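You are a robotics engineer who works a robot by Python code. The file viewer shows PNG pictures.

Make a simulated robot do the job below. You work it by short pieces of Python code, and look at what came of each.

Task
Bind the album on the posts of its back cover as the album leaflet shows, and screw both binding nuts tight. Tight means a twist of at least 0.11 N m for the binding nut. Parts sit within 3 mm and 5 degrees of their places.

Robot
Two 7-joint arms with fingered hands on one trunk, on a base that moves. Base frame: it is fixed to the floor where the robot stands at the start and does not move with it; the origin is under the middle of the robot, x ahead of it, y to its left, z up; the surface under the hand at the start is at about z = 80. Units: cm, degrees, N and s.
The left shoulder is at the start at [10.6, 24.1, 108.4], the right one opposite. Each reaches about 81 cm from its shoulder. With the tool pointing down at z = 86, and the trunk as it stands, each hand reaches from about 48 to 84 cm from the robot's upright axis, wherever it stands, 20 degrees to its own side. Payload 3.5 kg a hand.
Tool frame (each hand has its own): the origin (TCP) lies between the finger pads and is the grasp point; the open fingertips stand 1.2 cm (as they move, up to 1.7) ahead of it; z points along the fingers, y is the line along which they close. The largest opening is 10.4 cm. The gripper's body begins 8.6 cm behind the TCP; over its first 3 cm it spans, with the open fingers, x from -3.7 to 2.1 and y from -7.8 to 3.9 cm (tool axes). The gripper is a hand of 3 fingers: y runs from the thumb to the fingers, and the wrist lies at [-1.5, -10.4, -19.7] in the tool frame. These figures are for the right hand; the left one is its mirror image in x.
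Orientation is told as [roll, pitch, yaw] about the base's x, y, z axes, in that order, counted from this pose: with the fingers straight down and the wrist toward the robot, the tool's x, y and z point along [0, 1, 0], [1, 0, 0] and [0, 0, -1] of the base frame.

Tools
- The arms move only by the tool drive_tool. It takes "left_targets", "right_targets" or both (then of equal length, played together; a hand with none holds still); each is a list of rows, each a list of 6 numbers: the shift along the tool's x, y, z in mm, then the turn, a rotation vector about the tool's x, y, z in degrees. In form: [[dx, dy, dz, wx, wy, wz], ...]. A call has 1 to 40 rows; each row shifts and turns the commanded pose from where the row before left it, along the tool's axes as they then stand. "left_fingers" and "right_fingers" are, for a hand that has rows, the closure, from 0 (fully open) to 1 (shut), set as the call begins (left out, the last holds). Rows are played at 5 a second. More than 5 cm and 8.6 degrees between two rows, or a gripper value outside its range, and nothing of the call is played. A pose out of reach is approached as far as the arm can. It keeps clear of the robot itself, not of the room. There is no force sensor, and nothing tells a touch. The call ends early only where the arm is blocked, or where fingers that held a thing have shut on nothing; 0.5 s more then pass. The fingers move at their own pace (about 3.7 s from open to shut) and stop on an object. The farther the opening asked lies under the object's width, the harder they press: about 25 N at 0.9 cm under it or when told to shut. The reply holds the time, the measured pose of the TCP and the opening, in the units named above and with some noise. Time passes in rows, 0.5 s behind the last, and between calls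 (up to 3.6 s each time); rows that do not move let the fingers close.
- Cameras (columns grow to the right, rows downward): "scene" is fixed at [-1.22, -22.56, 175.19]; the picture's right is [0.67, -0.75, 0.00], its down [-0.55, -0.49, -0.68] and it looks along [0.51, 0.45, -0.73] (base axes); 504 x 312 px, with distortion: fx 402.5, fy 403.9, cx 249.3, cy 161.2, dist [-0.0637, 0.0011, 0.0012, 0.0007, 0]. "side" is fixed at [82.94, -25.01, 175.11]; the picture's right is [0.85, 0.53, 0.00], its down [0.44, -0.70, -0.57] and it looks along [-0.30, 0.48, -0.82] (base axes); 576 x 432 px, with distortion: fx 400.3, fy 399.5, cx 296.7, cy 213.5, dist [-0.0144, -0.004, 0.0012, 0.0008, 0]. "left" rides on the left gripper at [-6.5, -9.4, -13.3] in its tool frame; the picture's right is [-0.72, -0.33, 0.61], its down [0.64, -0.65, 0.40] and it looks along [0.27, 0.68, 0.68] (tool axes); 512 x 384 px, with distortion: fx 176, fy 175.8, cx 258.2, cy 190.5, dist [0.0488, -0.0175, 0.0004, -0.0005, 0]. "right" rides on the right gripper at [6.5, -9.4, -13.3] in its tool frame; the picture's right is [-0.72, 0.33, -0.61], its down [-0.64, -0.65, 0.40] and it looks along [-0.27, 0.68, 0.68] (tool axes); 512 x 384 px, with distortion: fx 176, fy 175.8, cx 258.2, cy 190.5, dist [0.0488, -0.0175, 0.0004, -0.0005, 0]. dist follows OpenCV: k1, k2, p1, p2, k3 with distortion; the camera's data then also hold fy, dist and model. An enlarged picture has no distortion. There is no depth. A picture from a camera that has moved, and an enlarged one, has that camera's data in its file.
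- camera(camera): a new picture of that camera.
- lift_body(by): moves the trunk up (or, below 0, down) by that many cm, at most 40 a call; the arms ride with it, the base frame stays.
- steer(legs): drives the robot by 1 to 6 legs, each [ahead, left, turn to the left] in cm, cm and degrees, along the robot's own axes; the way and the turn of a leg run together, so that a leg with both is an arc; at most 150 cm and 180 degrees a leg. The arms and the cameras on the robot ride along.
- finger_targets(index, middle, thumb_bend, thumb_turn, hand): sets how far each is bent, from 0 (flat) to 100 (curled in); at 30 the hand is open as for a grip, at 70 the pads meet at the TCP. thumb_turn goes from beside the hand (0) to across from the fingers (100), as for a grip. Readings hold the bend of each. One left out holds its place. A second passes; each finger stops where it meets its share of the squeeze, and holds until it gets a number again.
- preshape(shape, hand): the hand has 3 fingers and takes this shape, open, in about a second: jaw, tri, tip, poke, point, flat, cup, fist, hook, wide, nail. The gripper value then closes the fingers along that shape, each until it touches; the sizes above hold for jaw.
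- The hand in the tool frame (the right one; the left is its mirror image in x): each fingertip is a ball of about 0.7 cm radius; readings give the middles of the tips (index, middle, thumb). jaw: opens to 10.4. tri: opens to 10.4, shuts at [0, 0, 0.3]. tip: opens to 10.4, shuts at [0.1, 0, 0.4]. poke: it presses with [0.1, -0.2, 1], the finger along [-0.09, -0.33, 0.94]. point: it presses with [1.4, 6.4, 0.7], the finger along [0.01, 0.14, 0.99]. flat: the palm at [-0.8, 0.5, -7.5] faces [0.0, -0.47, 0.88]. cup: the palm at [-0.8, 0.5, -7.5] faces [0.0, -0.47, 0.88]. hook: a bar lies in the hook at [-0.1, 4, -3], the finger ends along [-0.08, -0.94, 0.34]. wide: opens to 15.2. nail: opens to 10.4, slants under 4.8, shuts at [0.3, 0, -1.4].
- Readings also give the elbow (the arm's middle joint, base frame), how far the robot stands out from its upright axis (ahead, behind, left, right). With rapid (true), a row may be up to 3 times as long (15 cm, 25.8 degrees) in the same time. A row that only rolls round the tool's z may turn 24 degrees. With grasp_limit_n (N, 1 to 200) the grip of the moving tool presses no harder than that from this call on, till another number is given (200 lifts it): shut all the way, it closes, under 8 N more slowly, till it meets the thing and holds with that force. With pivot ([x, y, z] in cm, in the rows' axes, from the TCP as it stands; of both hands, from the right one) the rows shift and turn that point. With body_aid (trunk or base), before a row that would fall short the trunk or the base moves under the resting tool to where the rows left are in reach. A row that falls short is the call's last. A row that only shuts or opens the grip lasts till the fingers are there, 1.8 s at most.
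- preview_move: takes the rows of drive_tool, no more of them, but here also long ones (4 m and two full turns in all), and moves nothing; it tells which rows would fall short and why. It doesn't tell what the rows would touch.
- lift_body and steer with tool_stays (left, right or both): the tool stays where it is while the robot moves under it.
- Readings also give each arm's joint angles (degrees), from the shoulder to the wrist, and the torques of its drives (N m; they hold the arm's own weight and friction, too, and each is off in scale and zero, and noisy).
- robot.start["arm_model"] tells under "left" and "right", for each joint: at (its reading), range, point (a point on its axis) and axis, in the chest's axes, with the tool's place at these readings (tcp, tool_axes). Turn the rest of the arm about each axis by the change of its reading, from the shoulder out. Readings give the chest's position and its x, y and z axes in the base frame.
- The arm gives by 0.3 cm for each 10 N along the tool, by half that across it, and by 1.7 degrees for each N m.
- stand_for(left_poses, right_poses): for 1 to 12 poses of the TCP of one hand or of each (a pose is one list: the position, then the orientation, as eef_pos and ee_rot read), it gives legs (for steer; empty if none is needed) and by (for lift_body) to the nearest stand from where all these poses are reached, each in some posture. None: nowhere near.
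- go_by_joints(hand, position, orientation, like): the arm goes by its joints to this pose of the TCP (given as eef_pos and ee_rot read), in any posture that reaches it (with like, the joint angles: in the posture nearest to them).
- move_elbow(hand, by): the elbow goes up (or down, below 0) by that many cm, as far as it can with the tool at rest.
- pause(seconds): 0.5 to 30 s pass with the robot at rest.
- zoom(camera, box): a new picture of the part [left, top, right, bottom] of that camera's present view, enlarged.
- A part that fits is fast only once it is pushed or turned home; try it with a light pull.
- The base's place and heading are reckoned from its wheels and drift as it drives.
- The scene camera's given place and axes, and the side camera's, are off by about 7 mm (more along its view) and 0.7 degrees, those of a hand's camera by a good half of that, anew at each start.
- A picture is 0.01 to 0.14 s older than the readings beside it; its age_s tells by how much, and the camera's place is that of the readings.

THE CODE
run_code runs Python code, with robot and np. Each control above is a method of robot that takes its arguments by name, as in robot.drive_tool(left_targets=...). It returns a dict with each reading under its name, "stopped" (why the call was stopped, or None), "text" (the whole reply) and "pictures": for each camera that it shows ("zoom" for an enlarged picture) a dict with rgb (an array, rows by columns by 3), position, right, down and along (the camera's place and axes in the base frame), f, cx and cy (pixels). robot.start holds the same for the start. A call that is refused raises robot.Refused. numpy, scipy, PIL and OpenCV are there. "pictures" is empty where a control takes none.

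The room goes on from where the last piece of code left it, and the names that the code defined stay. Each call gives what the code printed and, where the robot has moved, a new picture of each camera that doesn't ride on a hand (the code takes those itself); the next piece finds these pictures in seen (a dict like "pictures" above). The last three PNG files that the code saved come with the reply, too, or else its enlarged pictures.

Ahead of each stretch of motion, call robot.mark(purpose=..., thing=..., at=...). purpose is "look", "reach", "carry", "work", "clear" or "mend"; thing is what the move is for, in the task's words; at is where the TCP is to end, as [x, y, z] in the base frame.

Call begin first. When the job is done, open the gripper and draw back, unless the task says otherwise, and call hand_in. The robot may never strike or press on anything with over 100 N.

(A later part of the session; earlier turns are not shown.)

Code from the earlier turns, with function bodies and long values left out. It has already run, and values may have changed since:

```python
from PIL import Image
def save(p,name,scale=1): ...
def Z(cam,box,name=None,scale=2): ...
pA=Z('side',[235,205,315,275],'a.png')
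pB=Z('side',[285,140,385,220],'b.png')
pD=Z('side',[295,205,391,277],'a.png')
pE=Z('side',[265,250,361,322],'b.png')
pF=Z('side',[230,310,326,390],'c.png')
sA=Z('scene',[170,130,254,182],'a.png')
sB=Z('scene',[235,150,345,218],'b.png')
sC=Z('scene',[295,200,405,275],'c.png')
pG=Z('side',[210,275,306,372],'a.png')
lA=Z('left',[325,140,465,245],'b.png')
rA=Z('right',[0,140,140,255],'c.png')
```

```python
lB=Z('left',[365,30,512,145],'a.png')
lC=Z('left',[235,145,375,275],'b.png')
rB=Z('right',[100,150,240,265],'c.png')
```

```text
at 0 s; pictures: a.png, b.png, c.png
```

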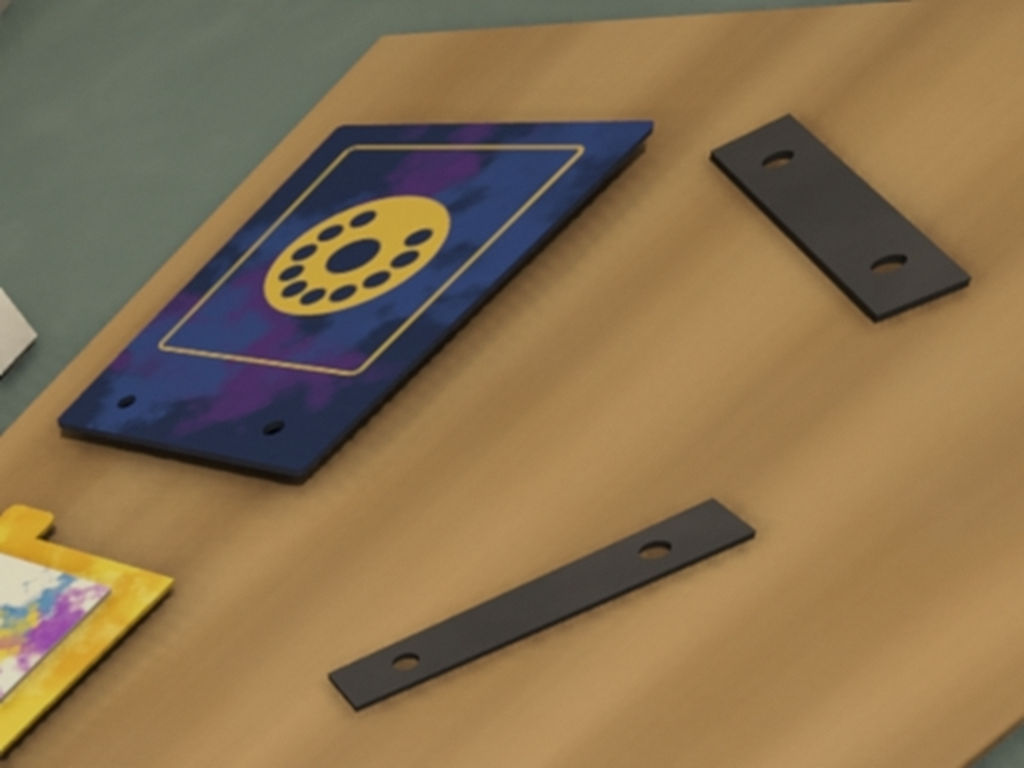

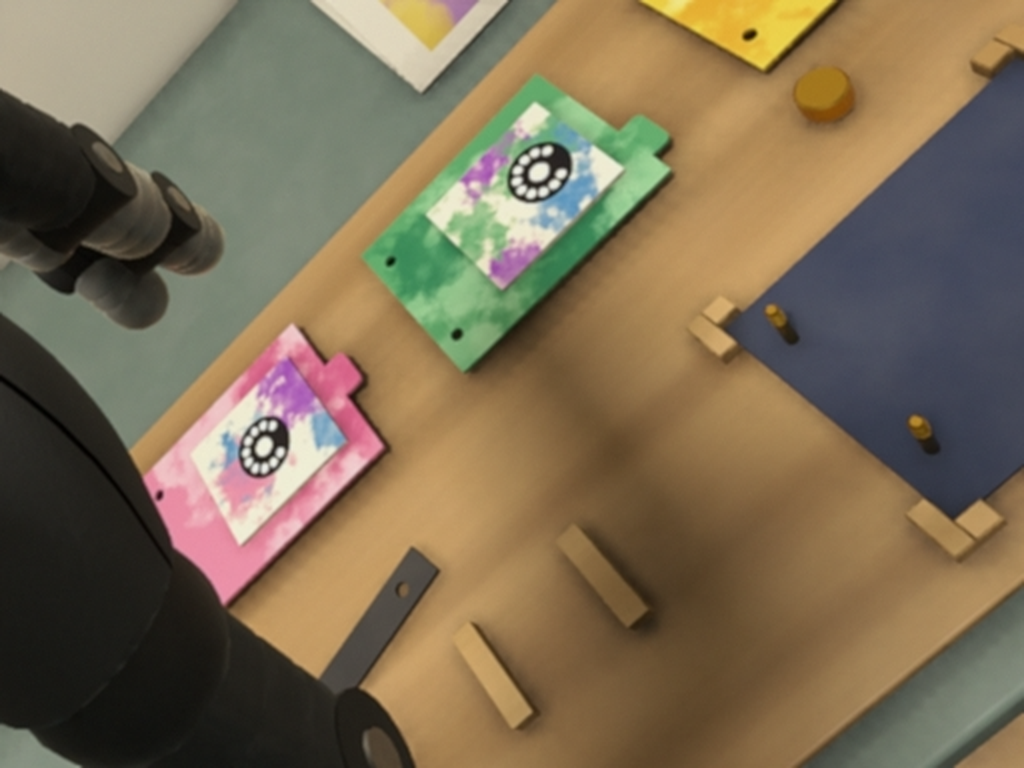

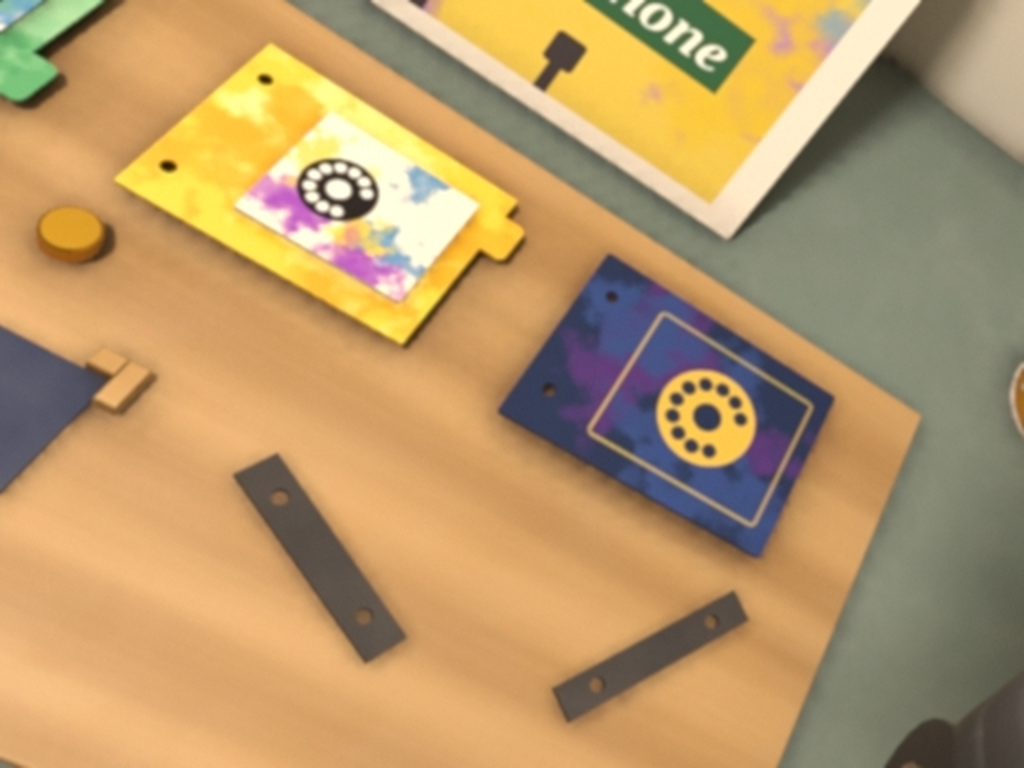

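```python
from scipy.optimize import least_squares
from scipy.spatial.transform import Rotation as Rot
np.set_printoptions(precision=3,suppress=True,linewidth=160)
OBS=[]
def add(cam,p,d,scale=2):
    q={k:v for k,v in p.items() if k!='rgb'}
    for n,uv in d.items(): OBS.append((cam,q,n,np.array(uv,float)/scale))
add('side',pA,dict(postN_top=(532.5,134),postF_top=(758.5,224),postN_base=(539,201),postF_base=(760.5,290),nut1_top=(849.5,643),Y_hN=(1018,745.5),Y_NL=(967,684)))
add('side',pB,dict(S3_h1=(505,367),S3_h2=(469,520.5),P_hN=(797.5,386.5),P_hF=(989,453.5),P_NL=(756,346),P_NR=(598,653),P_FR=(910,766),G_hN=(567.5,827),G_NL=(525,781),P_dial=(815,576)))
add('side',pD,dict(G_hN=(471,134.5),G_hF=(694.5,219.5),G_NL=(423,84),G_FL=(773,215),G_NR=(220,473),G_FR=(588,619),G_dial=(461.5,419)))
add('side',pE,dict(Y_hN=(547.5,183.5),Y_hF=(786,284),Y_NL=(498,122),Y_FL=(871,277),Y_NR=(262,581),Y_dial=(570.5,423.5)))
add('side',pF,dict(C_hN=(613.5,125),C_hF=(844,232),C_dial=(589.5,462.5),S2_h1=(39,287.5),S2_h2=(145,517.5)))
add('side',pG,dict(S1_h1=(601,111),S1_h2=(436.5,226.5),S2_h1=(311,549.5),S2_h2=(399,741),C_hN=(786,416),C_hF=(976,504.5)))
add('scene',sA,dict(P_hF=(530.5,113),P_hN=(401.5,229.5),P_NL=(338,251),P_NR=(679,438),P_FR=(878,242),P_dial=(646,258),S3_h1=(275,457),S3_h2=(466,520),G_hN=(884,497.5),G_NL=(820,522)))
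add('scene',sB,dict(G_hN=(78.5,197),G_hF=(173.5,99),G_NL=(29,216),G_FL=(179,62),G_FR=(461,210),G_NR=(318,374),G_dial=(306.5,237),Y_hN=(507,421.5),Y_hF=(595.5,312.5),Y_NL=(457,440),Y_FL=(597,270),Y_NR=(779,617),Y_dial=(688,432),nut1_top=(422.5,491),postF_top=(116.5,467)))
add('scene',sC,dict(C_hN=(428,197),C_hF=(501,87),C_dial=(648,238),S1_h1=(141,305),S1_h2=(237,438.5),S2_h1=(521,557.5),S2_h2=(678,505),Y_NR=(252,144)))
add('left',lA,dict(postF_top=(188,418),postN_top=(368,557),postF_base=(212,454),postN_base=(386,589),nut1_top=(252,143),Y_hN=(162,78),Y_hF=(42,13),Y_NL=(181,121)))
add('left',lB,dict(C_hN=(274,428),C_hF=(126,402),C_dial=(354,256),S1_h1=(405,661),S1_h2=(655,549),S2_h1=(889,263),S2_h2=(778,159),Y_NR=(174,580)))
add('left',lC,dict(G_hN=(456.5,334),G_hF=(390.5,261),G_dial=(540,172),P_dial=(264,447),P_hF=(159.5,495),S3_h2=(403,589.5),postF_top=(772,310),postN_top=(917,422),Y_hN=(749.5,35)))
add('right',rA,dict(postF_top=(310,259),postN_top=(99,399),postF_base=(325,294),postN_base=(127,432),nut1_top=(730,293),Y_hN=(829,230.5),Y_hF=(928,143),G_dial=(622,34),S1_h1=(942,567)))
add('right',rB,dict(Y_hN=(168,166),Y_hF=(265,79),Y_dial=(338,189),C_hN=(549,390),C_hF=(612,297),C_dial=(707,417),S1_h1=(279,496),S1_h2=(364,616),S2_h1=(597,684),S2_h2=(712,621)))
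CAMS=['side','scene','left','right']
COR={c:np.zeros(6) for c in CAMS}
def campose(cam,p,cor=None):
    c=(cor or COR)[cam]
    R=np.array([p['right'],p['down'],p['along']],float).T
    U,_,Vt=np.linalg.svd(R); R=U@Vt
    return np.array(p['position'],float)+R@c[:3], R@Rot.from_rotvec(np.radians(c[3:])).as_matrix()
def proj(cam,p,X,cor=None):
    o,R=campose(cam,p,cor); q=(np.asarray(X,float)-o)@R
    return np.stack([p['f']*q[...,0]/q[...,2]+p['cx'],p['f']*q[...,1]/q[...,2]+p['cy']],-1)
def ray(cam,p,uv,cor=None):
    o,R=campose(cam,p,cor); d=R@np.array([(uv[0]-p['cx'])/p['f'],(uv[1]-p['cy'])/p['f'],1]); return o,d/np.linalg.norm(d)
def onz(cam,p,uv,z,scale=2):
    o,d=ray(cam,p,np.array(uv)/scale); return o+d*(z-o[2])/d[2]
def tri(rays):
    A=np.zeros((3,3));b=np.zeros(3)
    for o,d in rays:
        M=np.eye(3)-np.outer(d,d);A+=M;b+=M@o
    return np.linalg.solve(A,b)
LEVEL=[['Y_hN','Y_hF','Y_NL','Y_FL','Y_NR','G_hN','G_hF','G_NL','G_FL','G_NR','G_FR','P_hN','P_hF','P_NL','P_NR','P_FR'],['S1_h1','S1_h2','S2_h1','S2_h2','S3_h1','S3_h2'],['Y_dial','G_dial','P_dial'],['C_hN','C_hF','C_dial'],['postN_top','postF_top'],['postN_base','postF_base']]
def BA():
    global COR,PT
    names=sorted({o[2] for o in OBS})
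    X0=np.array([tri([ray(c,p,uv) for c,p,n,uv in OBS if n==m]) for m in names])
    def un(x): return {c:x[6*i:6*i+6] for i,c in enumerate(CAMS)},dict(zip(names,x[24:].reshape(-1,3)))
    def res(x):
        cor,P=un(x); r=[]
        for c,p,n,uv in OBS: r+=list((proj(c,p,P[n],cor)-uv)/0.5)
        for c in CAMS:
            s=np.array([.45,.45,.8,.45,.45,.45])*(1 if c in('side','scene') else .55)
            r+=list(cor[c]/s)
        for g in LEVEL:
            z=np.array([P[n][2] for n in g]); r+=list((z-z.mean())/0.02)
        return np.array(r)
    s=least_squares(res,np.r_[np.concatenate([COR[c] for c in CAMS]),X0.ravel()])
    COR,PT=un(s.x)
    rr=s.fun[:2*len(OBS)].reshape(-1,2)*.5
    print('rms',np.sqrt((rr**2).mean()))
    for o,e in zip(OBS,rr):
        if np.linalg.norm(e)>1.0: print(o[0],o[2],e)
    for c in CAMS: print(c,COR[c])
BA()
for n,v in PT.items(): print(n,v)
for a,b in [('postN_top','postF_top'),('Y_hN','Y_hF'),('G_hN','G_hF'),('P_hN','P_hF'),('C_hN','C_hF'),('S1_h1','S1_h2'),('S2_h1','S2_h2'),('S3_h1','S3_h2'),('G_NL','G_FL'),('G_NL','G_NR'),('Y_NL','Y_FL'),('Y_NL','Y_NR')]:
    d=PT[b]-PT[a]; print(a,b,np.linalg.norm(d).round(3),np.degrees(np.arctan2(d[1],d[0])).round(2))
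```

```text
rms 0.2491248633808762
left Y_NL [-1.023 -0.427]
side [ 0.137 -0.045  0.395 -0.151 -0.362  0.229]
scene [ 0.106  0.164 -0.14  -0.111 -0.376 -0.382]
left [ 0.008  0.012  0.054 -0.022 -0.123  0.317]
right [ 0.041 -0.022 -0.16  -0.14   0.244 -0.135]
C_dial [65.571 -5.813 82.097]
C_hF [67.554  1.161 82.095]
C_hN [62.029  0.503 82.098]
G_FL [64.967 35.348 81.988]
G_FR [66.313 23.819 81.978]
G_NL [56.309 34.321 81.975]
G_NR [57.639 22.758 81.989]
G_dial [61.593 26.632 82.31 ]
G_hF [63.5   34.288 81.996]
G_hN [57.984 33.641 82.001]
P_FR [64.615 40.006 81.992]
P_NL [54.571 50.576 81.987]
P_NR [55.931 38.976 81.981]
P_dial [59.75  44.009 82.311]
P_hF [61.785 50.524 81.992]
P_hN [56.25  49.876 81.996]
S1_h1 [52.613  5.318 81.321]
S1_h2 [50.719  0.079 81.324]
S2_h1 [53.256 -8.867 81.326]
S2_h2 [ 58.126 -11.544  81.319]
S3_h1 [48.745 46.767 81.318]
S3_h2 [50.587 41.494 81.317]
Y_FL [67.205 18.756 81.99 ]
Y_NL [58.542 17.722 81.984]
Y_NR [59.91   6.179 81.98 ]
Y_dial [63.562 12.372 82.309]
Y_hF [65.751 17.671 81.99 ]
Y_hN [60.223 17.03  81.997]
nut1_top [56.039 17.081 82.332]
postF_base [49.39  24.042 81.349]
postF_top [49.386 24.012 84.001]
postN_base [43.855 23.384 81.347]
postN_top [43.857 23.367 84.001]
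postN_top postF_top 5.567 6.65
Y_hN Y_hF 5.565 6.61
G_hN G_hF 5.554 6.69
P_hN P_hF 5.573 6.67
C_hN C_hF 5.563 6.79
S1_h1 S1_h2 5.571 -109.87
S2_h1 S2_h2 5.557 -28.8
S3_h1 S3_h2 5.585 -70.75
G_NL G_FL 8.719 6.76
G_NL G_NR 11.64 -83.44
Y_NL Y_FL 8.724 6.81
Y_NL Y_NR 11.624 -83.24
at 0 s; pictures: none, as the robot has not moved
```

```python
def crop(p,box,name,s=6):
    im=Image.fromarray(p['rgb']).crop([int(b) for b in box]); im=im.resize((im.width*s,im.height*s),Image.BICUBIC); im.save(name)
t1=Z('side',[262,209,302,239],'a.png'); print(t1['f'],t1['cx'],t1['cy'])
crop(pA,[200,20,480,180],'b.png',4)
crop(sA,[60,100,360,313],'c.png',4)
```

```text
5764.2 499.5 66.5
at 0 s; pictures: a.png, b.png, c.png
```

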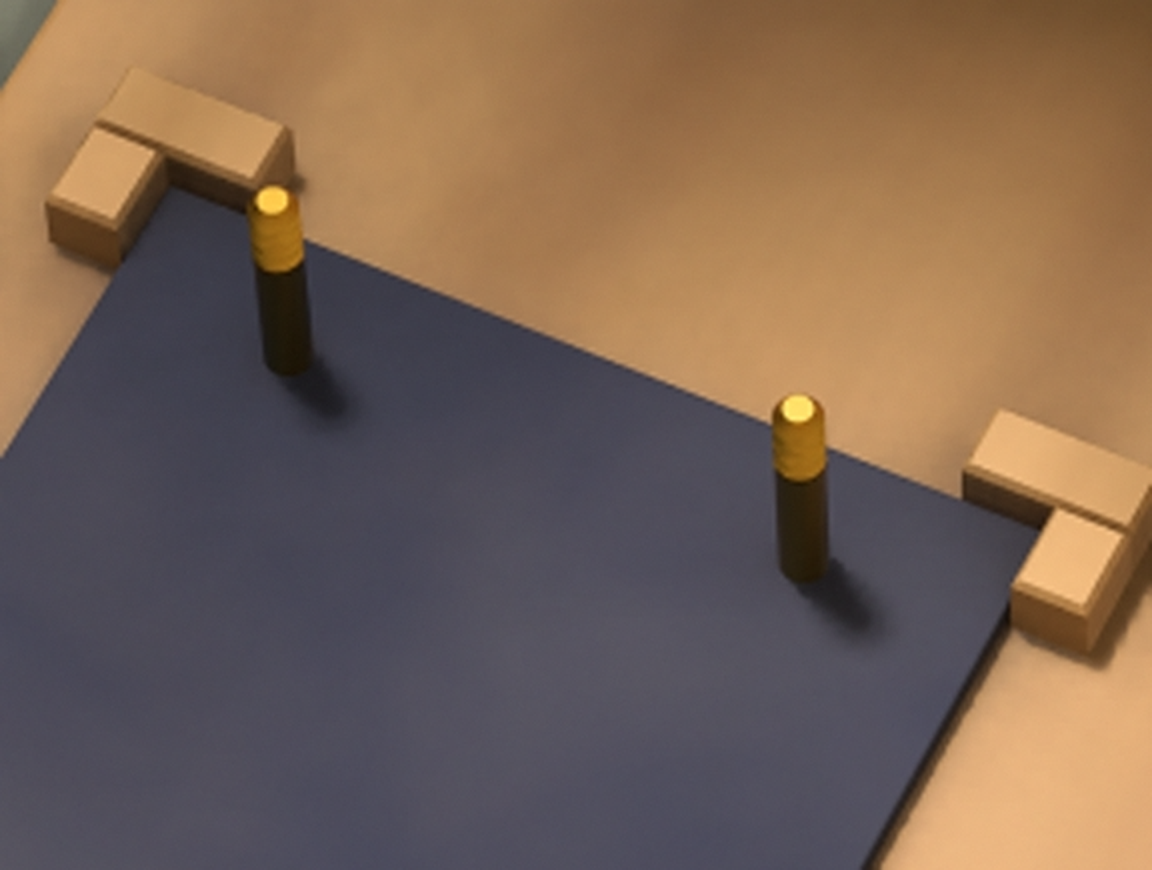

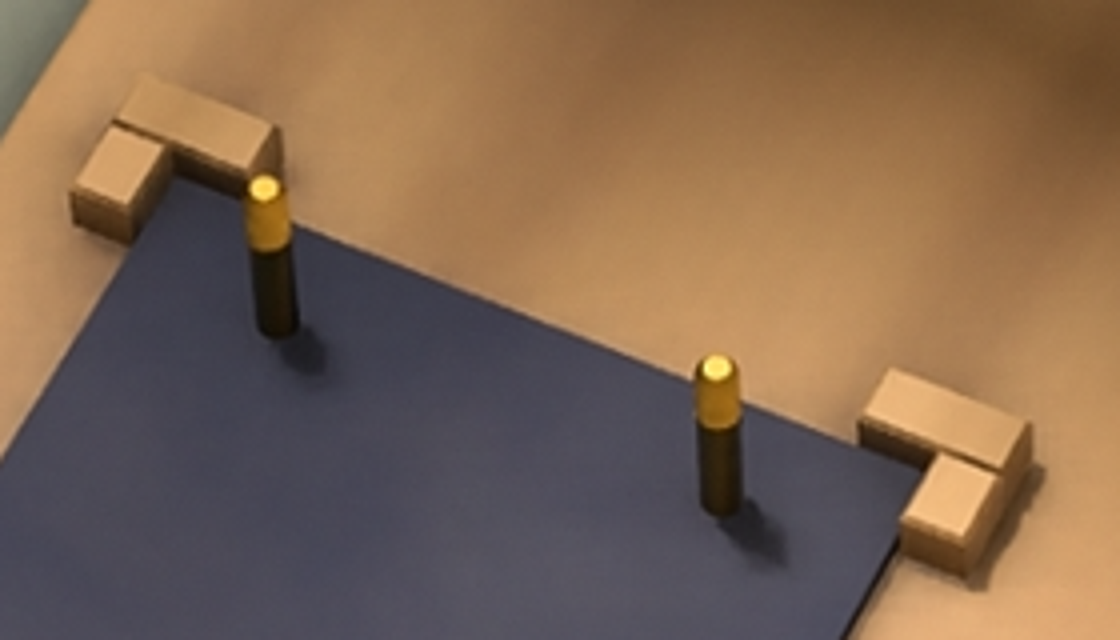

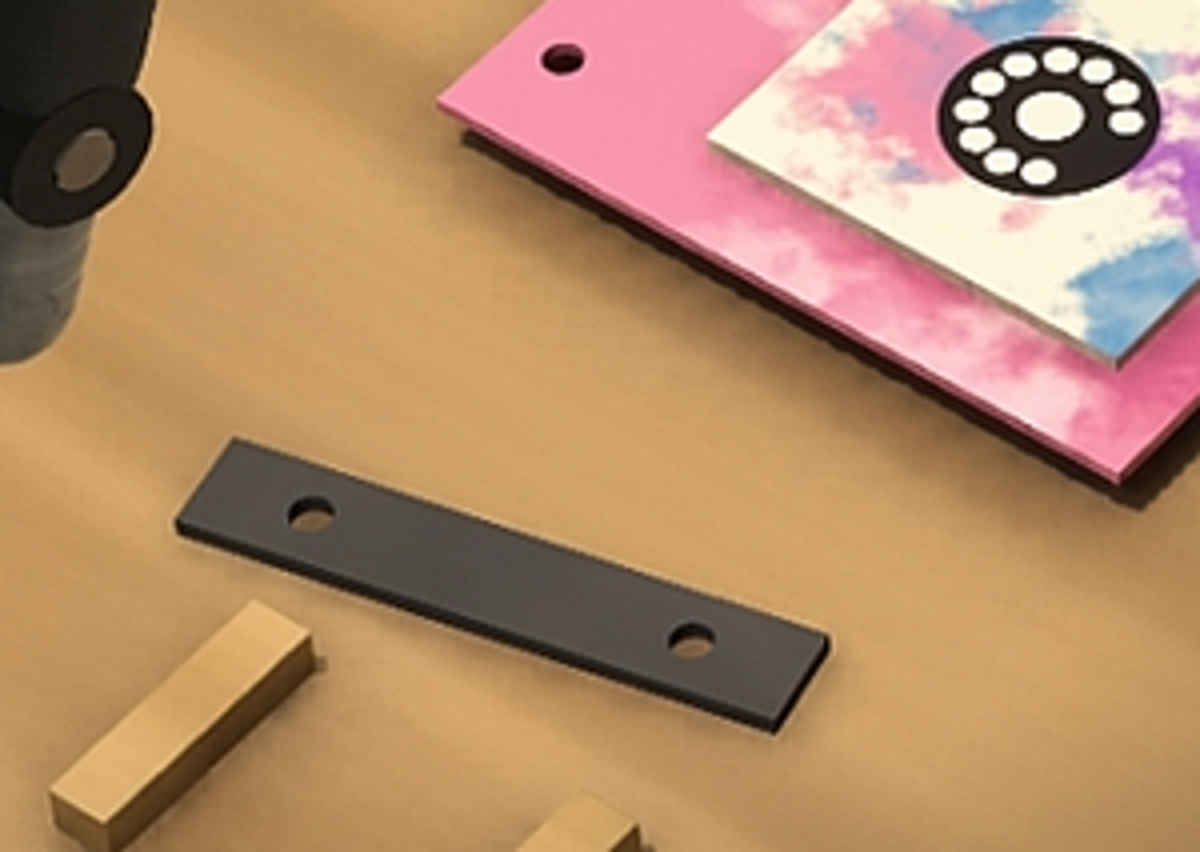

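```python
def cA(x,y): return (60+x/4,100+y/4)
def height(cam,p,top,bot,ztop,scale=1):
    X=onz(cam,p,top,ztop,scale); zs=np.linspace(ztop-3,ztop+1,801)
    e=[np.linalg.norm(proj(cam,p,[X[0],X[1],z])-np.array(bot)/scale) for z in zs]; return X,zs[np.argmin(e)]
print('strip',height('scene',sA,cA(776,718),cA(775,735),81.32))
c=[onz('scene',sA,cA(*q),81.32,1) for q in [(234,437),(175,519),(776,718),(830,635)]]; print(c,[np.linalg.norm(c[i]-c[i-1]) for i in range(4)])
print('page',height('scene',sA,cA(1119,474),cA(1119,485),81.99))
print('rail',height('scene',sA,cA(312,636),cA(314,672),81.82))
print('block',height('side',t1,(1086,610),(1086,648),81.7,2))
D=np.linalg.norm(PT['postF_top']-pA['position']); print('post d',52/2/5764*D,'tip',30/2/5764*D)
D=np.linalg.norm(PT['Y_hF']-pA['position']); print('hole',28/2/2400*D)
D=np.linalg.norm(PT['S2_h1']-pA['position']); print('striphole',29/2/2164*D)
D=np.linalg.norm(PT['C_hN']-pA['position']); print('coverhole',27/2/2164*D)
D=np.linalg.norm(PT['nut1_top']-pA['position']); print('nut',91/2/2483*D)
print('thread',height('side',t1,(798,409),(800,460),84.0,2))
print('nut2',onz('side',pB,(350,146),82.33))
for q in [(559,37),(951,218),(682,811),(269,602)]: print(onz('side',pF,q,82.097))
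c=[onz('side',pF,q,82.097) for q in [(559,37),(951,218),(682,811),(269,602)]]; print([np.linalg.norm(c[i]-c[i-1]) for i in range(4)])
print('photo',[onz('side',pE,q,82.31) for q in [(487,277),(746,387),(613,675),(347,557)]])
print('blocks',[onz('side',pA,q,81.7) for q in [(473,78),(540,103),(436,135),(463,143),(845,225),(916,251),(882,311),(830,251),(144,599),(188,536),(215,625),(537,770),(613,798),(651,730)]])
print('rails',[onz('side',pB,q,81.8) for q in [(142,588),(272,635),(258,661),(124,613),(229,444),(356,491),(310,308),(435,352)]])
print('board',[onz('side',pB,q,81.05) for q in [(255,44),(0,440)]],onz('side',pF,(0,775),81.05),onz('side',pF,(810,860),81.05))
print(robot.start['text'])
```

```text
strip (array([50.394, 39.74 , 81.32 ]), np.float64(80.99))
[array([48.982, 48.518, 81.32 ]), array([47.492, 48.006, 81.32 ]), array([50.394, 39.74 , 81.32 ]), array([51.847, 40.239, 81.32 ])] [np.float64(8.760178588581557), np.float64(1.5755835998931211), np.float64(8.760296917926825), np.float64(1.5364129292788338)]
page (array([55.947, 38.998, 81.99 ]), np.float64(81.77499999999999))
rail (array([47.07 , 44.814, 81.82 ]), np.float64(81.125))
block (array([52.101, 24.777, 81.7  ]), np.float64(81.015))
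post d 0.4906119715645739 tip 0.2830453682103311
hole 0.6058954694501051
striphole 0.6679441046071408
coverhole 0.6156609952449471
nut 1.9308874929053432
thread (array([49.389, 24.022, 84.   ]), np.float64(83.115))
nut2 [41.253 50.859 82.33 ]
[59.905  1.535 82.097]
[69.359  2.642 82.097]
[ 70.926 -10.546  82.097]
[ 61.516 -11.659  82.097]
[np.float64(13.2917965669664), np.float64(9.518468094508018), np.float64(13.281717666709172), np.float64(9.475939157632315)]
photo [array([60.344, 14.313, 82.31 ]), array([66.257, 15.006, 82.31 ]), array([67.091,  8.11 , 82.31 ]), array([61.188,  7.416, 82.31 ])]
blocks [array([40.844, 25.178, 81.7  ]), array([42.533, 25.409, 81.7  ]), array([41.021, 23.44 , 81.7  ]), array([41.666, 23.582, 81.7  ]), array([50.188, 26.256, 81.7  ]), array([51.9  , 26.503, 81.7  ]), array([52.086, 24.765, 81.7  ]), array([50.271, 25.494, 81.7  ]), array([42.531, 10.34 , 81.7  ]), array([42.417, 12.076, 81.7  ]), array([44.189, 10.631, 81.7  ]), array([51.916, 11.403, 81.7  ]), array([53.618, 11.7  , 81.7  ]), array([53.423, 13.432, 81.7  ])]
rails [array([44.437, 34.542, 81.8  ]), array([48.223, 35.034, 81.8  ]), array([48.352, 34.104, 81.8  ]), array([44.474, 33.579, 81.8  ]), array([43.828, 40.007, 81.8  ]), array([47.638, 40.423, 81.8  ]), array([43.196, 45.396, 81.8  ]), array([46.997, 45.843, 81.8  ])]
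board [array([36.185, 53.952, 81.05 ]), array([38.027, 37.31 , 81.05 ])] [ 58.603 -17.177  81.05 ] [73.484 -9.798 81.05 ]
clock: 0.0
left_eef_pos: [41.54, 33.11, 106.02]
left_ee_rot: [0.0, 0.0, 0.0]
left_finger_gap: 10.37
left_shape: jaw
left_bend: [30.0, 30.0, 30.0, 97.0]
left_fingertips: [[-0.59, 5.8, 0.26], [1.08, 5.99, 0.34], [0.02, -5.91, 0.24]]
left_joint angles: [76.1, 67.0, -11.6, 132.2, 84.0, -115.0, 48.3]
left_joint torques: [6.95, 2.88, 2.4, -1.35, -0.26, 0.45, -0.02]
left_elbow: [22.8, 51.56, 105.06]
right_eef_pos: [46.91, -5.43, 121.2]
right_ee_rot: [0.0, 0.0, 0.1]
right_finger_gap: 10.36
right_shape: jaw
right_bend: [30.0, 30.0, 30.0, 97.0]
right_fingertips: [[0.62, 5.73, 0.28], [-1.07, 5.91, 0.44], [-0.07, -5.88, 0.22]]
right_joint angles: [136.0, 16.6, -63.4, 90.7, 85.1, -115.2, 71.8]
right_joint torques: [11.85, 0.27, 4.5, -1.75, -0.53, 0.34, -0.11]
right_elbow: [34.87, -30.35, 125.1]
trunk travel left (down, up): [-18.3, 57.1]
robot x, y, heading: [0.07, 0.02, 0.2]
stands out: [54.5, 24.0, 59.2, 37.3]
chest position: [8.71, -0.14, 108.95]
chest axes: [[0.9707, 0.0, -0.2402], [0.0, 1.0, 0.0], [0.2402, 0.0, 0.9707]]
at 0 s; pictures: none, as the robot has not moved
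```

```python
AM=robot.start['arm_model']
R0=np.array([[0,1,0],[1,0,0],[0,0,-1]],float).T
def rpy2R(r): return Rot.from_euler('xyz',r,degrees=True).as_matrix()@R0
def R2rpy(R): return Rot.from_matrix(R@R0.T).as_euler('xyz',degrees=True)
def fk(h,q,cp,cR,full=False):
    m=AM[h]; R=np.eye(3); t=np.zeros(3); pts=[];axs=[]
    for i in range(7):
        a=np.array(m['axis'][i]); a=a/np.linalg.norm(a); p=np.array(m['point'][i])
        pts.append(cp+cR@(R@p+t)); axs.append(cR@R@a)
        Ri=Rot.from_rotvec(a*np.radians(q[i]-m['at'][i])).as_matrix()
        t=t+R@(p-Ri@p); R=R@Ri
    P=cp+cR@(R@np.array(m['tcp'])+t); RR=cR@R@np.array(m['tool_axes']).T
    return (P,RR,np.array(pts),np.array(axs)) if full else (P,RR)
s=robot.start; cp0=np.array(s['chest position']); cR0=np.array(s['chest axes']).T
for h in('left','right'):
    P,R,pts,axs=fk(h,s[h+'_joint angles'],cp0,cR0,True); print(P,R2rpy(R)); print(pts)
Rp=[[63.3,12,82.2,0,0,6.7],[47.3,18.3,82.5,0,0,6.7],[47.3,18.3,88,0,0,6.7],[65.4,-4.5,82.2,0,0,6.7],[51.7,2.7,81,0,0,-20],[55.7,-10.2,81,0,0,61],[46.6,23.7,81.5,0,0,96.7],[56,17,82,0,0,60],[49.4,24,84,0,0,120],[49.4,24,84,0,0,0]]
Lp=[[59.6,45,82.2,0,0,6.7],[61.3,29,82.2,0,0,6.7],[47.3,18.3,82.5,0,0,6.7],[47.3,18.3,88,0,0,6.7],[49.7,44.1,81,0,0,19],[46.6,23.7,81.5,0,0,-83.3],[41.3,50.9,82,0,0,0],[43.9,23.4,84,0,0,0],[43.9,23.4,84,0,0,-120]]
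print(robot.stand_for(left_poses=Lp,right_poses=Rp[:9])['text'])
print(robot.stand_for(right_poses=Rp[:8]+[[59.6,45,82.2,0,0,6.7],[49.7,44.1,81,0,0,19],[41.3,50.9,82,0,0,70]])['text'])
print(robot.stand_for(left_poses=Lp)['text'])
```

```text
[ 41.581  32.92  106.109] [ 0.008 -0.009  0.056]
[[ 10.651  17.21  108.47 ]
 [ 10.651  23.91  108.47 ]
 [ 13.782  32.242 106.823]
 [ 22.86   51.448 105.214]
 [ 26.818  47.225 112.576]
 [ 31.127  34.418 125.833]
 [ 34.44   34.422 121.439]]
[ 46.975  -5.703 121.234] [-0.085 -0.035  0.045]
[[ 10.651 -17.49  108.47 ]
 [ 10.651 -24.19  108.47 ]
 [ 17.992 -26.773 113.082]
 [ 35.075 -30.351 125.308]
 [ 37.123 -23.47  131.322]
 [ 36.528  -7.191 140.955]
 [ 39.832  -7.194 136.565]]
legs: [[7.5, 7.5, 0.0], [0.0, 0.0, 15.0]]
by: 0.0
legs: [[0.0, 30.0, 0.0]]
by: -10.0
legs: [[0.0, 7.5, 0.0]]
by: 0.0
at 0 s; pictures: scene, side
```

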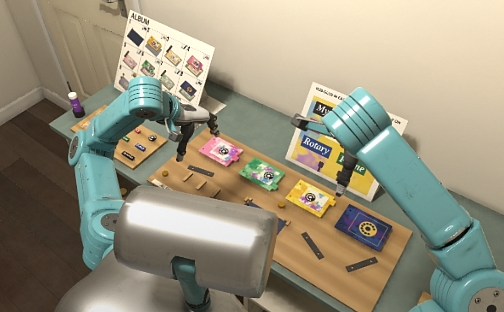

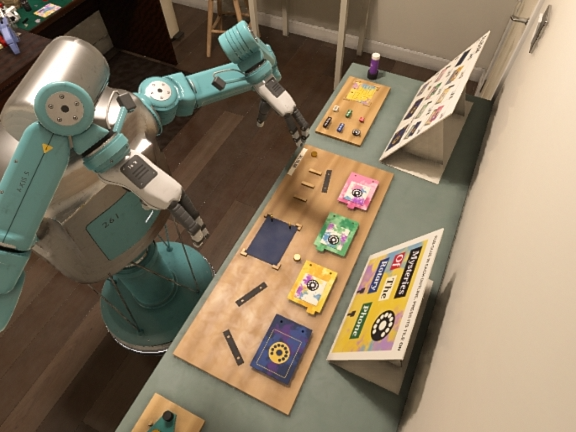

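```python
def rv(a,t):
    K=np.array([[0,-a[2],a[1]],[a[2],0,-a[0]],[-a[1],a[0],0]]); return np.eye(3)+np.sin(t)*K+(1-np.cos(t))*K@K
Z0={}
for h in('left','right'):
    P,R,pts,axs=fk(h,np.zeros(7),np.zeros(3),np.eye(3),True); Z0[h]=(P,R,pts,axs); print(h,P);print(R);print(pts);print(axs)
```

```text
left [ -1.529  22.548 -80.047]
[[ 0.     0.799 -0.602]
 [ 1.     0.     0.   ]
 [ 0.    -0.602 -0.799]]
[[  2.     17.35    0.   ]
 [  2.     24.05    0.   ]
 [  2.004  24.049  -9.052]
 [  4.873  24.048 -30.162]
 [  2.002  24.053 -39.076]
 [  2.     24.056 -58.005]
 [  2.     24.057 -63.507]]
[[ 0. -1.  0.]
 [ 1.  0.  0.]
 [ 0. -0.  1.]
 [-0. -1. -0.]
 [ 0. -0.  1.]
 [-0. -1. -0.]
 [ 0. -0.  1.]]
right [ -1.528 -22.527 -80.036]
[[ 0.     0.799 -0.602]
 [ 1.    -0.     0.   ]
 [ 0.    -0.602 -0.799]]
[[  2.    -17.35    0.   ]
 [  2.    -24.05    0.   ]
 [  2.006 -24.049  -9.046]
 [  4.87  -24.042 -30.163]
 [  2.001 -24.039 -39.078]
 [  2.002 -24.042 -58.003]
 [  2.001 -24.035 -63.497]]
[[ 0. -1.  0.]
 [-1.  0. -0.]
 [ 0.  0. -1.]
 [-0. -1. -0.]
 [ 0.  0. -1.]
 [-0. -1. -0.]
 [-0. -0. -1.]]
at 0 s; pictures: none, as the robot has not moved
```

```python
Ux=np.array([2.87,0,-30.16]);Fx=np.array([-2.87,0,-27.84]);EY=np.array([0,-1.,0])
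def wrap(a): return (a+180)%360-180
def ik_all(h,P,R,cp,cR,n=72):
    sg=1 if h=='left' else -1
    Pc=cR.T@(np.array(P)-cp); Rc=cR.T@R
    P0,Rz0,pts,_=Z0[h]; Rw=Rc@Rz0.T
    W=Pc+Rw@(pts[5]-P0); S=pts[1]; d=W-S; L=np.linalg.norm(d)
    a,b=np.linalg.norm(Ux),np.linalg.norm(Fx)
    c=(L*L-a*a-b*b)/(2*a*b)
    if abs(c)>1: return np.zeros((0,7)),np.zeros((0,3))
    q4=np.arccos(c)+np.arctan2(2.87,30.16)+np.arctan2(2.87,27.84)
    R4=rv(EY,q4); w0=Ux+R4@Fx
    Ra=Rot.align_vectors([d],[w0])[0]
    Rs=Rot.from_rotvec(np.outer(np.linspace(0,2*np.pi,n,endpoint=False),d/L))*Ra
    e=Rs.as_euler('YXZ',degrees=True); E=cp+(S+Rs.apply(Ux))@cR.T
    w=((Rs*Rot.from_matrix(R4)).inv()*Rot.from_matrix(Rw)).as_euler('ZYZ',degrees=True)
    out=[]
    for ee in (e,np.c_[e[:,0]+180,180-e[:,1],e[:,2]+180]):
        for ww in (w,np.c_[w[:,0]+180,-w[:,1],w[:,2]+180]):
            out.append(wrap(np.c_[-ee[:,0],sg*ee[:,1],sg*ee[:,2],np.full(n,np.degrees(q4)),sg*ww[:,0],-ww[:,1],sg*ww[:,2]]))
    return np.vstack(out),np.vstack([E]*4)
def marg(h,q):
    r=np.array(AM[h]['range']).copy(); r[3,0]=15
    return np.minimum(q-r[:,0],r[:,1]-q).min(-1)
def best(h,pose,cp,cR):
    q,E=ik_all(h,pose[:3],rpy2R(pose[3:]),cp,cR)
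    if not len(q): return -99,None,None
    m=marg(h,q); m[q[:,5]>0]=-99; i=m.argmax(); return m[i],q[i],E[i]
print(best('left',[41.54,33.11,106.02,0,0,0],cp0,cR0))
def chest(x,y,th,dz):
    Rz=rv([0,0,1],np.radians(th)); return np.array([x,y,dz])+Rz@cp0,Rz@cR0
import warnings; warnings.filterwarnings('ignore')
for st in [(0,0,0,0),(0,18,0,0),(0,18,0,10),(0,14,7,10),(0,14,7,20),(-5,14,7,10),(0,0,15,10),(0,0,20,15),(0,30,0,10)]:
    cp,cR=chest(*st)
    print(st,'L',[int(best('left',p,cp,cR)[0]) for p in Lp],'R',[int(best('right',p,cp,cR)[0]) for p in Rp+[[59.6,45,82.2,0,0,6.7],[61.3,29,82.2,0,0,6.7]]])
    for h,P in(('left',[43.9,23.4,84]),('right',[49.4,24,84])):
        print('   ',h,[(y,int(best(h,P+[0,0,y],cp,cR)[0])) for y in range(-180,180,30)])
```

```text
(np.float64(11.803896115191549), array([  88.858,   78.279,  -30.132,  132.196,   88.731, -102.38 ,   48.658]), array([ 18.575,  53.148, 108.911]))
(0, 0, 0, 0) L [51, 41, 8, 6, 25, 34, 27, 0, 38] R [10, 5, 5, 40, 23, 45, 4, 16, -99, -10, -99, -99]
    left [(-180, 21), (-150, 30), (-120, 38), (-90, 30), (-60, 17), (-30, 5), (0, 0), (30, 1), (60, 11), (90, 0), (120, 4), (150, 18)]
    right [(-180, -99), (-150, -99), (-120, -99), (-90, -99), (-60, -99), (-30, -99), (0, -10), (30, 1), (60, 6), (90, 2), (120, -99), (150, -99)]
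(0, 18, 0, 0) L [36, 43, 27, 26, 13, 33, 0, 11, 42] R [45, 25, 24, 53, 22, 51, 40, 49, 31, 25, -99, 15]
    left [(-180, 26), (-150, 35), (-120, 42), (-90, 28), (-60, 16), (-30, 10), (0, 11), (30, 21), (60, 10), (90, 3), (120, 10), (150, 21)]
    right [(-180, -99), (-150, -99), (-120, -99), (-90, -2), (-60, 5), (-30, 15), (0, 25), (30, 36), (60, 41), (90, 39), (120, 31), (150, 17)]
(0, 18, 0, 10) L [44, 47, 30, 30, 23, 41, 10, 19, 49] R [42, 33, 28, 61, 31, 60, 38, 46, 28, 26, -99, 11]
    left [(-180, 30), (-150, 40), (-120, 49), (-90, 35), (-60, 23), (-30, 17), (0, 19), (30, 23), (60, 8), (90, 0), (120, 10), (150, 21)]
    right [(-180, -99), (-150, -99), (-120, -99), (-90, -5), (-60, 5), (-30, 15), (0, 26), (30, 36), (60, 40), (90, 38), (120, 28), (150, 11)]
(0, 14, 7, 10) L [53, 44, 32, 31, 29, 48, 18, 21, 48] R [47, 32, 27, 53, 28, 50, 42, 51, 34, 26, -99, 15]
    left [(-180, 25), (-150, 37), (-120, 48), (-90, 41), (-60, 28), (-30, 21), (0, 21), (30, 24), (60, 13), (90, 0), (120, 5), (150, 18)]
    right [(-180, -99), (-150, -99), (-120, -99), (-90, -3), (-60, 7), (-30, 15), (0, 26), (30, 38), (60, 43), (90, 42), (120, 34), (150, 19)]
(0, 14, 7, 20) L [59, 38, 34, 32, 45, 50, 33, 35, 43] R [41, 37, 34, 60, 35, 62, 37, 45, 27, 26, -99, 4]
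    left [(-180, 20), (-150, 31), (-120, 43), (-90, 53), (-60, 42), (-30, 35), (0, 35), (30, 25), (60, 16), (90, 5), (120, -2), (150, 13)]
    right [(-180, -99), (-150, -99), (-120, -99), (-90, -99), (-60, 1), (-30, 15), (0, 26), (30, 35), (60, 39), (90, 37), (120, 27), (150, -99)]
(-5, 14, 7, 10) L [59, 37, 33, 33, 41, 49, 27, 31, 41] R [42, 37, 36, 59, 34, 64, 38, 46, 26, 28, -99, 6]
    left [(-180, 15), (-150, 28), (-120, 41), (-90, 52), (-60, 40), (-30, 31), (0, 31), (30, 28), (60, 21), (90, 7), (120, 0), (150, 7)]
    right [(-180, -99), (-150, -99), (-120, -99), (-90, -99), (-60, 4), (-30, 16), (0, 28), (30, 37), (60, 41), (90, 38), (120, 26), (150, -99)]
(0, 0, 15, 10) L [51, 48, 31, 26, 46, 57, 42, 21, 40] R [35, 24, 23, 51, 25, 38, 28, 39, 18, 11, -99, -99]
    left [(-180, 23), (-150, 30), (-120, 40), (-90, 52), (-60, 37), (-30, 26), (0, 21), (30, 23), (60, 22), (90, 8), (120, -1), (150, 9)]
    right [(-180, -99), (-150, -99), (-120, -99), (-90, -99), (-60, -99), (-30, -2), (0, 11), (30, 22), (60, 28), (90, 28), (120, 18), (150, -99)]
(0, 0, 20, 15) L [33, 35, 43, 36, 59, 47, 53, 32, 39] R [41, 28, 28, 51, 26, 41, 34, 45, 25, 17, -99, -99]
    left [(-180, 16), (-150, 26), (-120, 39), (-90, 51), (-60, 49), (-30, 37), (0, 32), (30, 32), (60, 25), (90, 13), (120, 1), (150, 0)]
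    right [(-180, -99), (-150, -99), (-120, -99), (-90, -99), (-60, -99), (-30, 4), (0, 17), (30, 28), (60, 34), (90, 34), (120, 25), (150, -99)]
(0, 30, 0, 10) L [46, 28, 14, 14, 28, 40, 6, 23, 33] R [55, 20, 14, 60, 27, 50, 47, 52, 47, 28, 3, 35]
    left [(-180, 8), (-150, 22), (-120, 33), (-90, 41), (-60, 36), (-30, 32), (0, 23), (30, 12), (60, 5), (90, 0), (120, -4), (150, -3)]
    right [(-180, 22), (-150, 13), (-120, -2), (-90, 4), (-60, 17), (-30, 26), (0, 28), (30, 28), (60, 35), (90, 49), (120, 47), (150, 35)]
at 0 s; pictures: none, as the robot has not moved
```

```python
Lp[6]=[41.3,50.9,82,0,0,-30]
for st in [(-4,15,7,0),(-7,14,7,0),(-9,14,7,0),(-7,17,7,0),(-5,15,7,8)]:
    cp,cR=chest(*st)
    print(st,'L',[int(best('left',p,cp,cR)[0]) for p in Lp],'R',[int(best('right',p,cp,cR)[0]) for p in Rp])
    for h,P in(('left',[43.9,23.4,84]),('right',[49.4,24,84])):
        print('   ',h,[(y,int(best(h,P+[0,0,y],cp,cR)[0])) for y in range(-180,180,30)])
cp,cR=chest(-7,15,7,0)
for p in Rp: print(p,*best('right',p,cp,cR))
for p in Lp: print(p,*best('left',p,cp,cR))
print([m for m in dir(robot) if not m.startswith('_')])
fR=Z('right',[205,150,325,310],'a.png')
fS=Z('side',[160,190,240,255],'b.png')
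fC=Z('scene',[310,150,380,205],'c.png')
```

```text
(-4, 15, 7, 0) L [54, 40, 31, 31, 30, 51, 25, 23, 41] R [48, 30, 29, 57, 26, 53, 44, 52, 34, 29]
    left [(-180, 17), (-150, 27), (-120, 41), (-90, 46), (-60, 32), (-30, 23), (0, 23), (30, 29), (60, 19), (90, 8), (120, 0), (150, 10)]
    right [(-180, -99), (-150, -99), (-120, -99), (-90, -1), (-60, 8), (-30, 18), (0, 29), (30, 40), (60, 45), (90, 43), (120, 34), (150, 17)]
(-7, 14, 7, 0) L [56, 37, 33, 33, 38, 50, 33, 28, 37] R [43, 37, 36, 59, 33, 58, 39, 48, 26, 28]
    left [(-180, 11), (-150, 23), (-120, 37), (-90, 52), (-60, 39), (-30, 29), (0, 28), (30, 29), (60, 21), (90, 12), (120, 3), (150, 4)]
    right [(-180, -99), (-150, -99), (-120, -99), (-90, -99), (-60, 5), (-30, 17), (0, 28), (30, 38), (60, 42), (90, 38), (120, 26), (150, -99)]
(-9, 14, 7, 0) L [53, 33, 32, 32, 43, 47, 38, 33, 36] R [40, 40, 39, 53, 34, 57, 37, 45, 19, 28]
    left [(-180, -99), (-150, 18), (-120, 36), (-90, 49), (-60, 44), (-30, 34), (0, 33), (30, 31), (60, 21), (90, 13), (120, 4), (150, -4)]
    right [(-180, -99), (-150, -99), (-120, -99), (-90, -99), (-60, 2), (-30, 16), (0, 28), (30, 37), (60, 40), (90, 36), (120, 19), (150, -99)]
(-7, 17, 7, 0) L [54, 32, 28, 28, 37, 46, 30, 32, 37] R [48, 33, 32, 59, 31, 56, 45, 52, 33, 33]
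    left [(-180, 6), (-150, 22), (-120, 37), (-90, 47), (-60, 40), (-30, 32), (0, 32), (30, 26), (60, 17), (90, 10), (120, 1), (150, 1)]
    right [(-180, -99), (-150, -99), (-120, -99), (-90, -1), (-60, 11), (-30, 21), (0, 33), (30, 43), (60, 47), (90, 44), (120, 33), (150, -99)]
(-5, 15, 7, 8) L [59, 36, 31, 31, 39, 49, 33, 30, 41] R [44, 36, 33, 62, 34, 62, 41, 49, 29, 29]
    left [(-180, 15), (-150, 27), (-120, 41), (-90, 51), (-60, 39), (-30, 30), (0, 30), (30, 28), (60, 19), (90, 7), (120, 0), (150, 8)]
    right [(-180, -99), (-150, -99), (-120, -99), (-90, -99), (-60, 7), (-30, 18), (0, 29), (30, 39), (60, 43), (90, 40), (120, 29), (150, -99)]
[63.3, 12, 82.2, 0, 0, 6.7] 45.041181527288956 [ 97.626  22.041 -92.459  73.153  53.685 -62.769  61.409] [ 36.204 -12.792 105.175]
[47.3, 18.3, 82.5, 0, 0, 6.7] 36.441511025825946 [ 108.168   19.1   -106.703  107.558   51.028  -76.415   98.312] [ 36.565 -11.349 109.836]
[47.3, 18.3, 88, 0, 0, 6.7] 35.13181518184854 [ 119.298   18.776 -108.445  108.868   61.377  -74.397   97.766] [ 35.791 -11.301 115.409]
[65.4, -4.5, 82.2, 0, 0, 6.7] 58.83210835028609 [ 95.092  42.922 -88.168  76.488  60.416 -54.984  42.832] [ 32.359 -23.116 104.88 ]
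[51.7, 2.7, 81, 0, 0, -20] 32.802407471346825 [ 107.292   37.731 -109.241  110.445   49.684  -82.198  107.979] [ 33.84  -20.793 109.035]
[55.7, -10.2, 81, 0, 0, 61] 58.44317947082209 [ 83.077  60.062 -74.014  81.451 103.824 -56.557 -41.625] [ 25.998 -30.265 103.008]
[46.6, 23.7, 81.5, 0, 0, 96.7] 41.79335739705226 [ 94.486  18.793 -89.577  79.386 102.666 -54.251 -36.354] [ 36.239 -11.114 103.67 ]
[56, 17, 82, 0, 0, 60] 49.74991585271644 [ 94.973  26.75  -88.778  79.028  83.126 -48.742  -0.716] [ 35.545 -15.243 104.151]
[49.4, 24, 84, 0, 0, 120] 28.99555126903161 [ 99.113   5.996 -91.021  50.661 122.89  -73.659 -74.789] [ 36.515  -4.327 105.891]
[49.4, 24, 84, 0, 0, 0] 30.26729500376345 [104.594   7.267 -99.695  91.631  53.114 -83.089  96.822] [ 36.696  -5.023 108.354]
[59.6, 45, 82.2, 0, 0, 6.7] 57.076102572137614 [ 95.904  35.798 -89.436  76.55   57.063 -57.924  49.966] [ 24.489  58.385 104.862]
[61.3, 29, 82.2, 0, 0, 6.7] 35.91787683376114 [ 95.126  12.918 -88.079  66.6    50.225 -66.073  61.347] [ 29.656  47.567 103.984]
[47.3, 18.3, 82.5, 0, 0, 6.7] 31.437975549143914 [ 103.1      8.438 -100.804   97.935   50.152  -81.157   96.095] [ 30.469  45.34  107.51 ]
[47.3, 18.3, 88, 0, 0, 6.7] 31.551814642381743 [109.778   9.01  -97.726  99.236  57.398 -83.448  93.99 ] [ 30.313  45.6   111.183]
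[49.7, 44.1, 81, 0, 0, 19] 37.89378497402049 [ 90.914  46.521 -87.861 106.106  43.183 -75.52   78.039] [ 20.339  62.507 103.444]
[46.6, 23.7, 81.5, 0, 0, -83.3] 48.85109503947538 [ 93.164  25.851 -87.539  83.422 103.598 -56.495 -40.257] [ 27.079  53.924 103.302]
[41.3, 50.9, 82, 0, 0, -30] 32.26797543706607 [ 35.006  46.066  -8.023 111.732  62.67  -82.706 -11.403] [ 8.259 62.566 89.703]
[43.9, 23.4, 84, 0, 0, 0] 29.9125519587339 [102.041  22.12  -97.306 114.087  47.841 -81.938  90.291] [ 28.364  52.217 107.164]
[43.9, 23.4, 84, 0, 0, -120] 38.18714462846515 [100.959  17.212 -94.597  70.525 125.813 -75.273 -80.394] [ 29.287  49.784 106.719]
['Refused', 'start']
at 0 s; pictures: a.png, b.png, c.png
```

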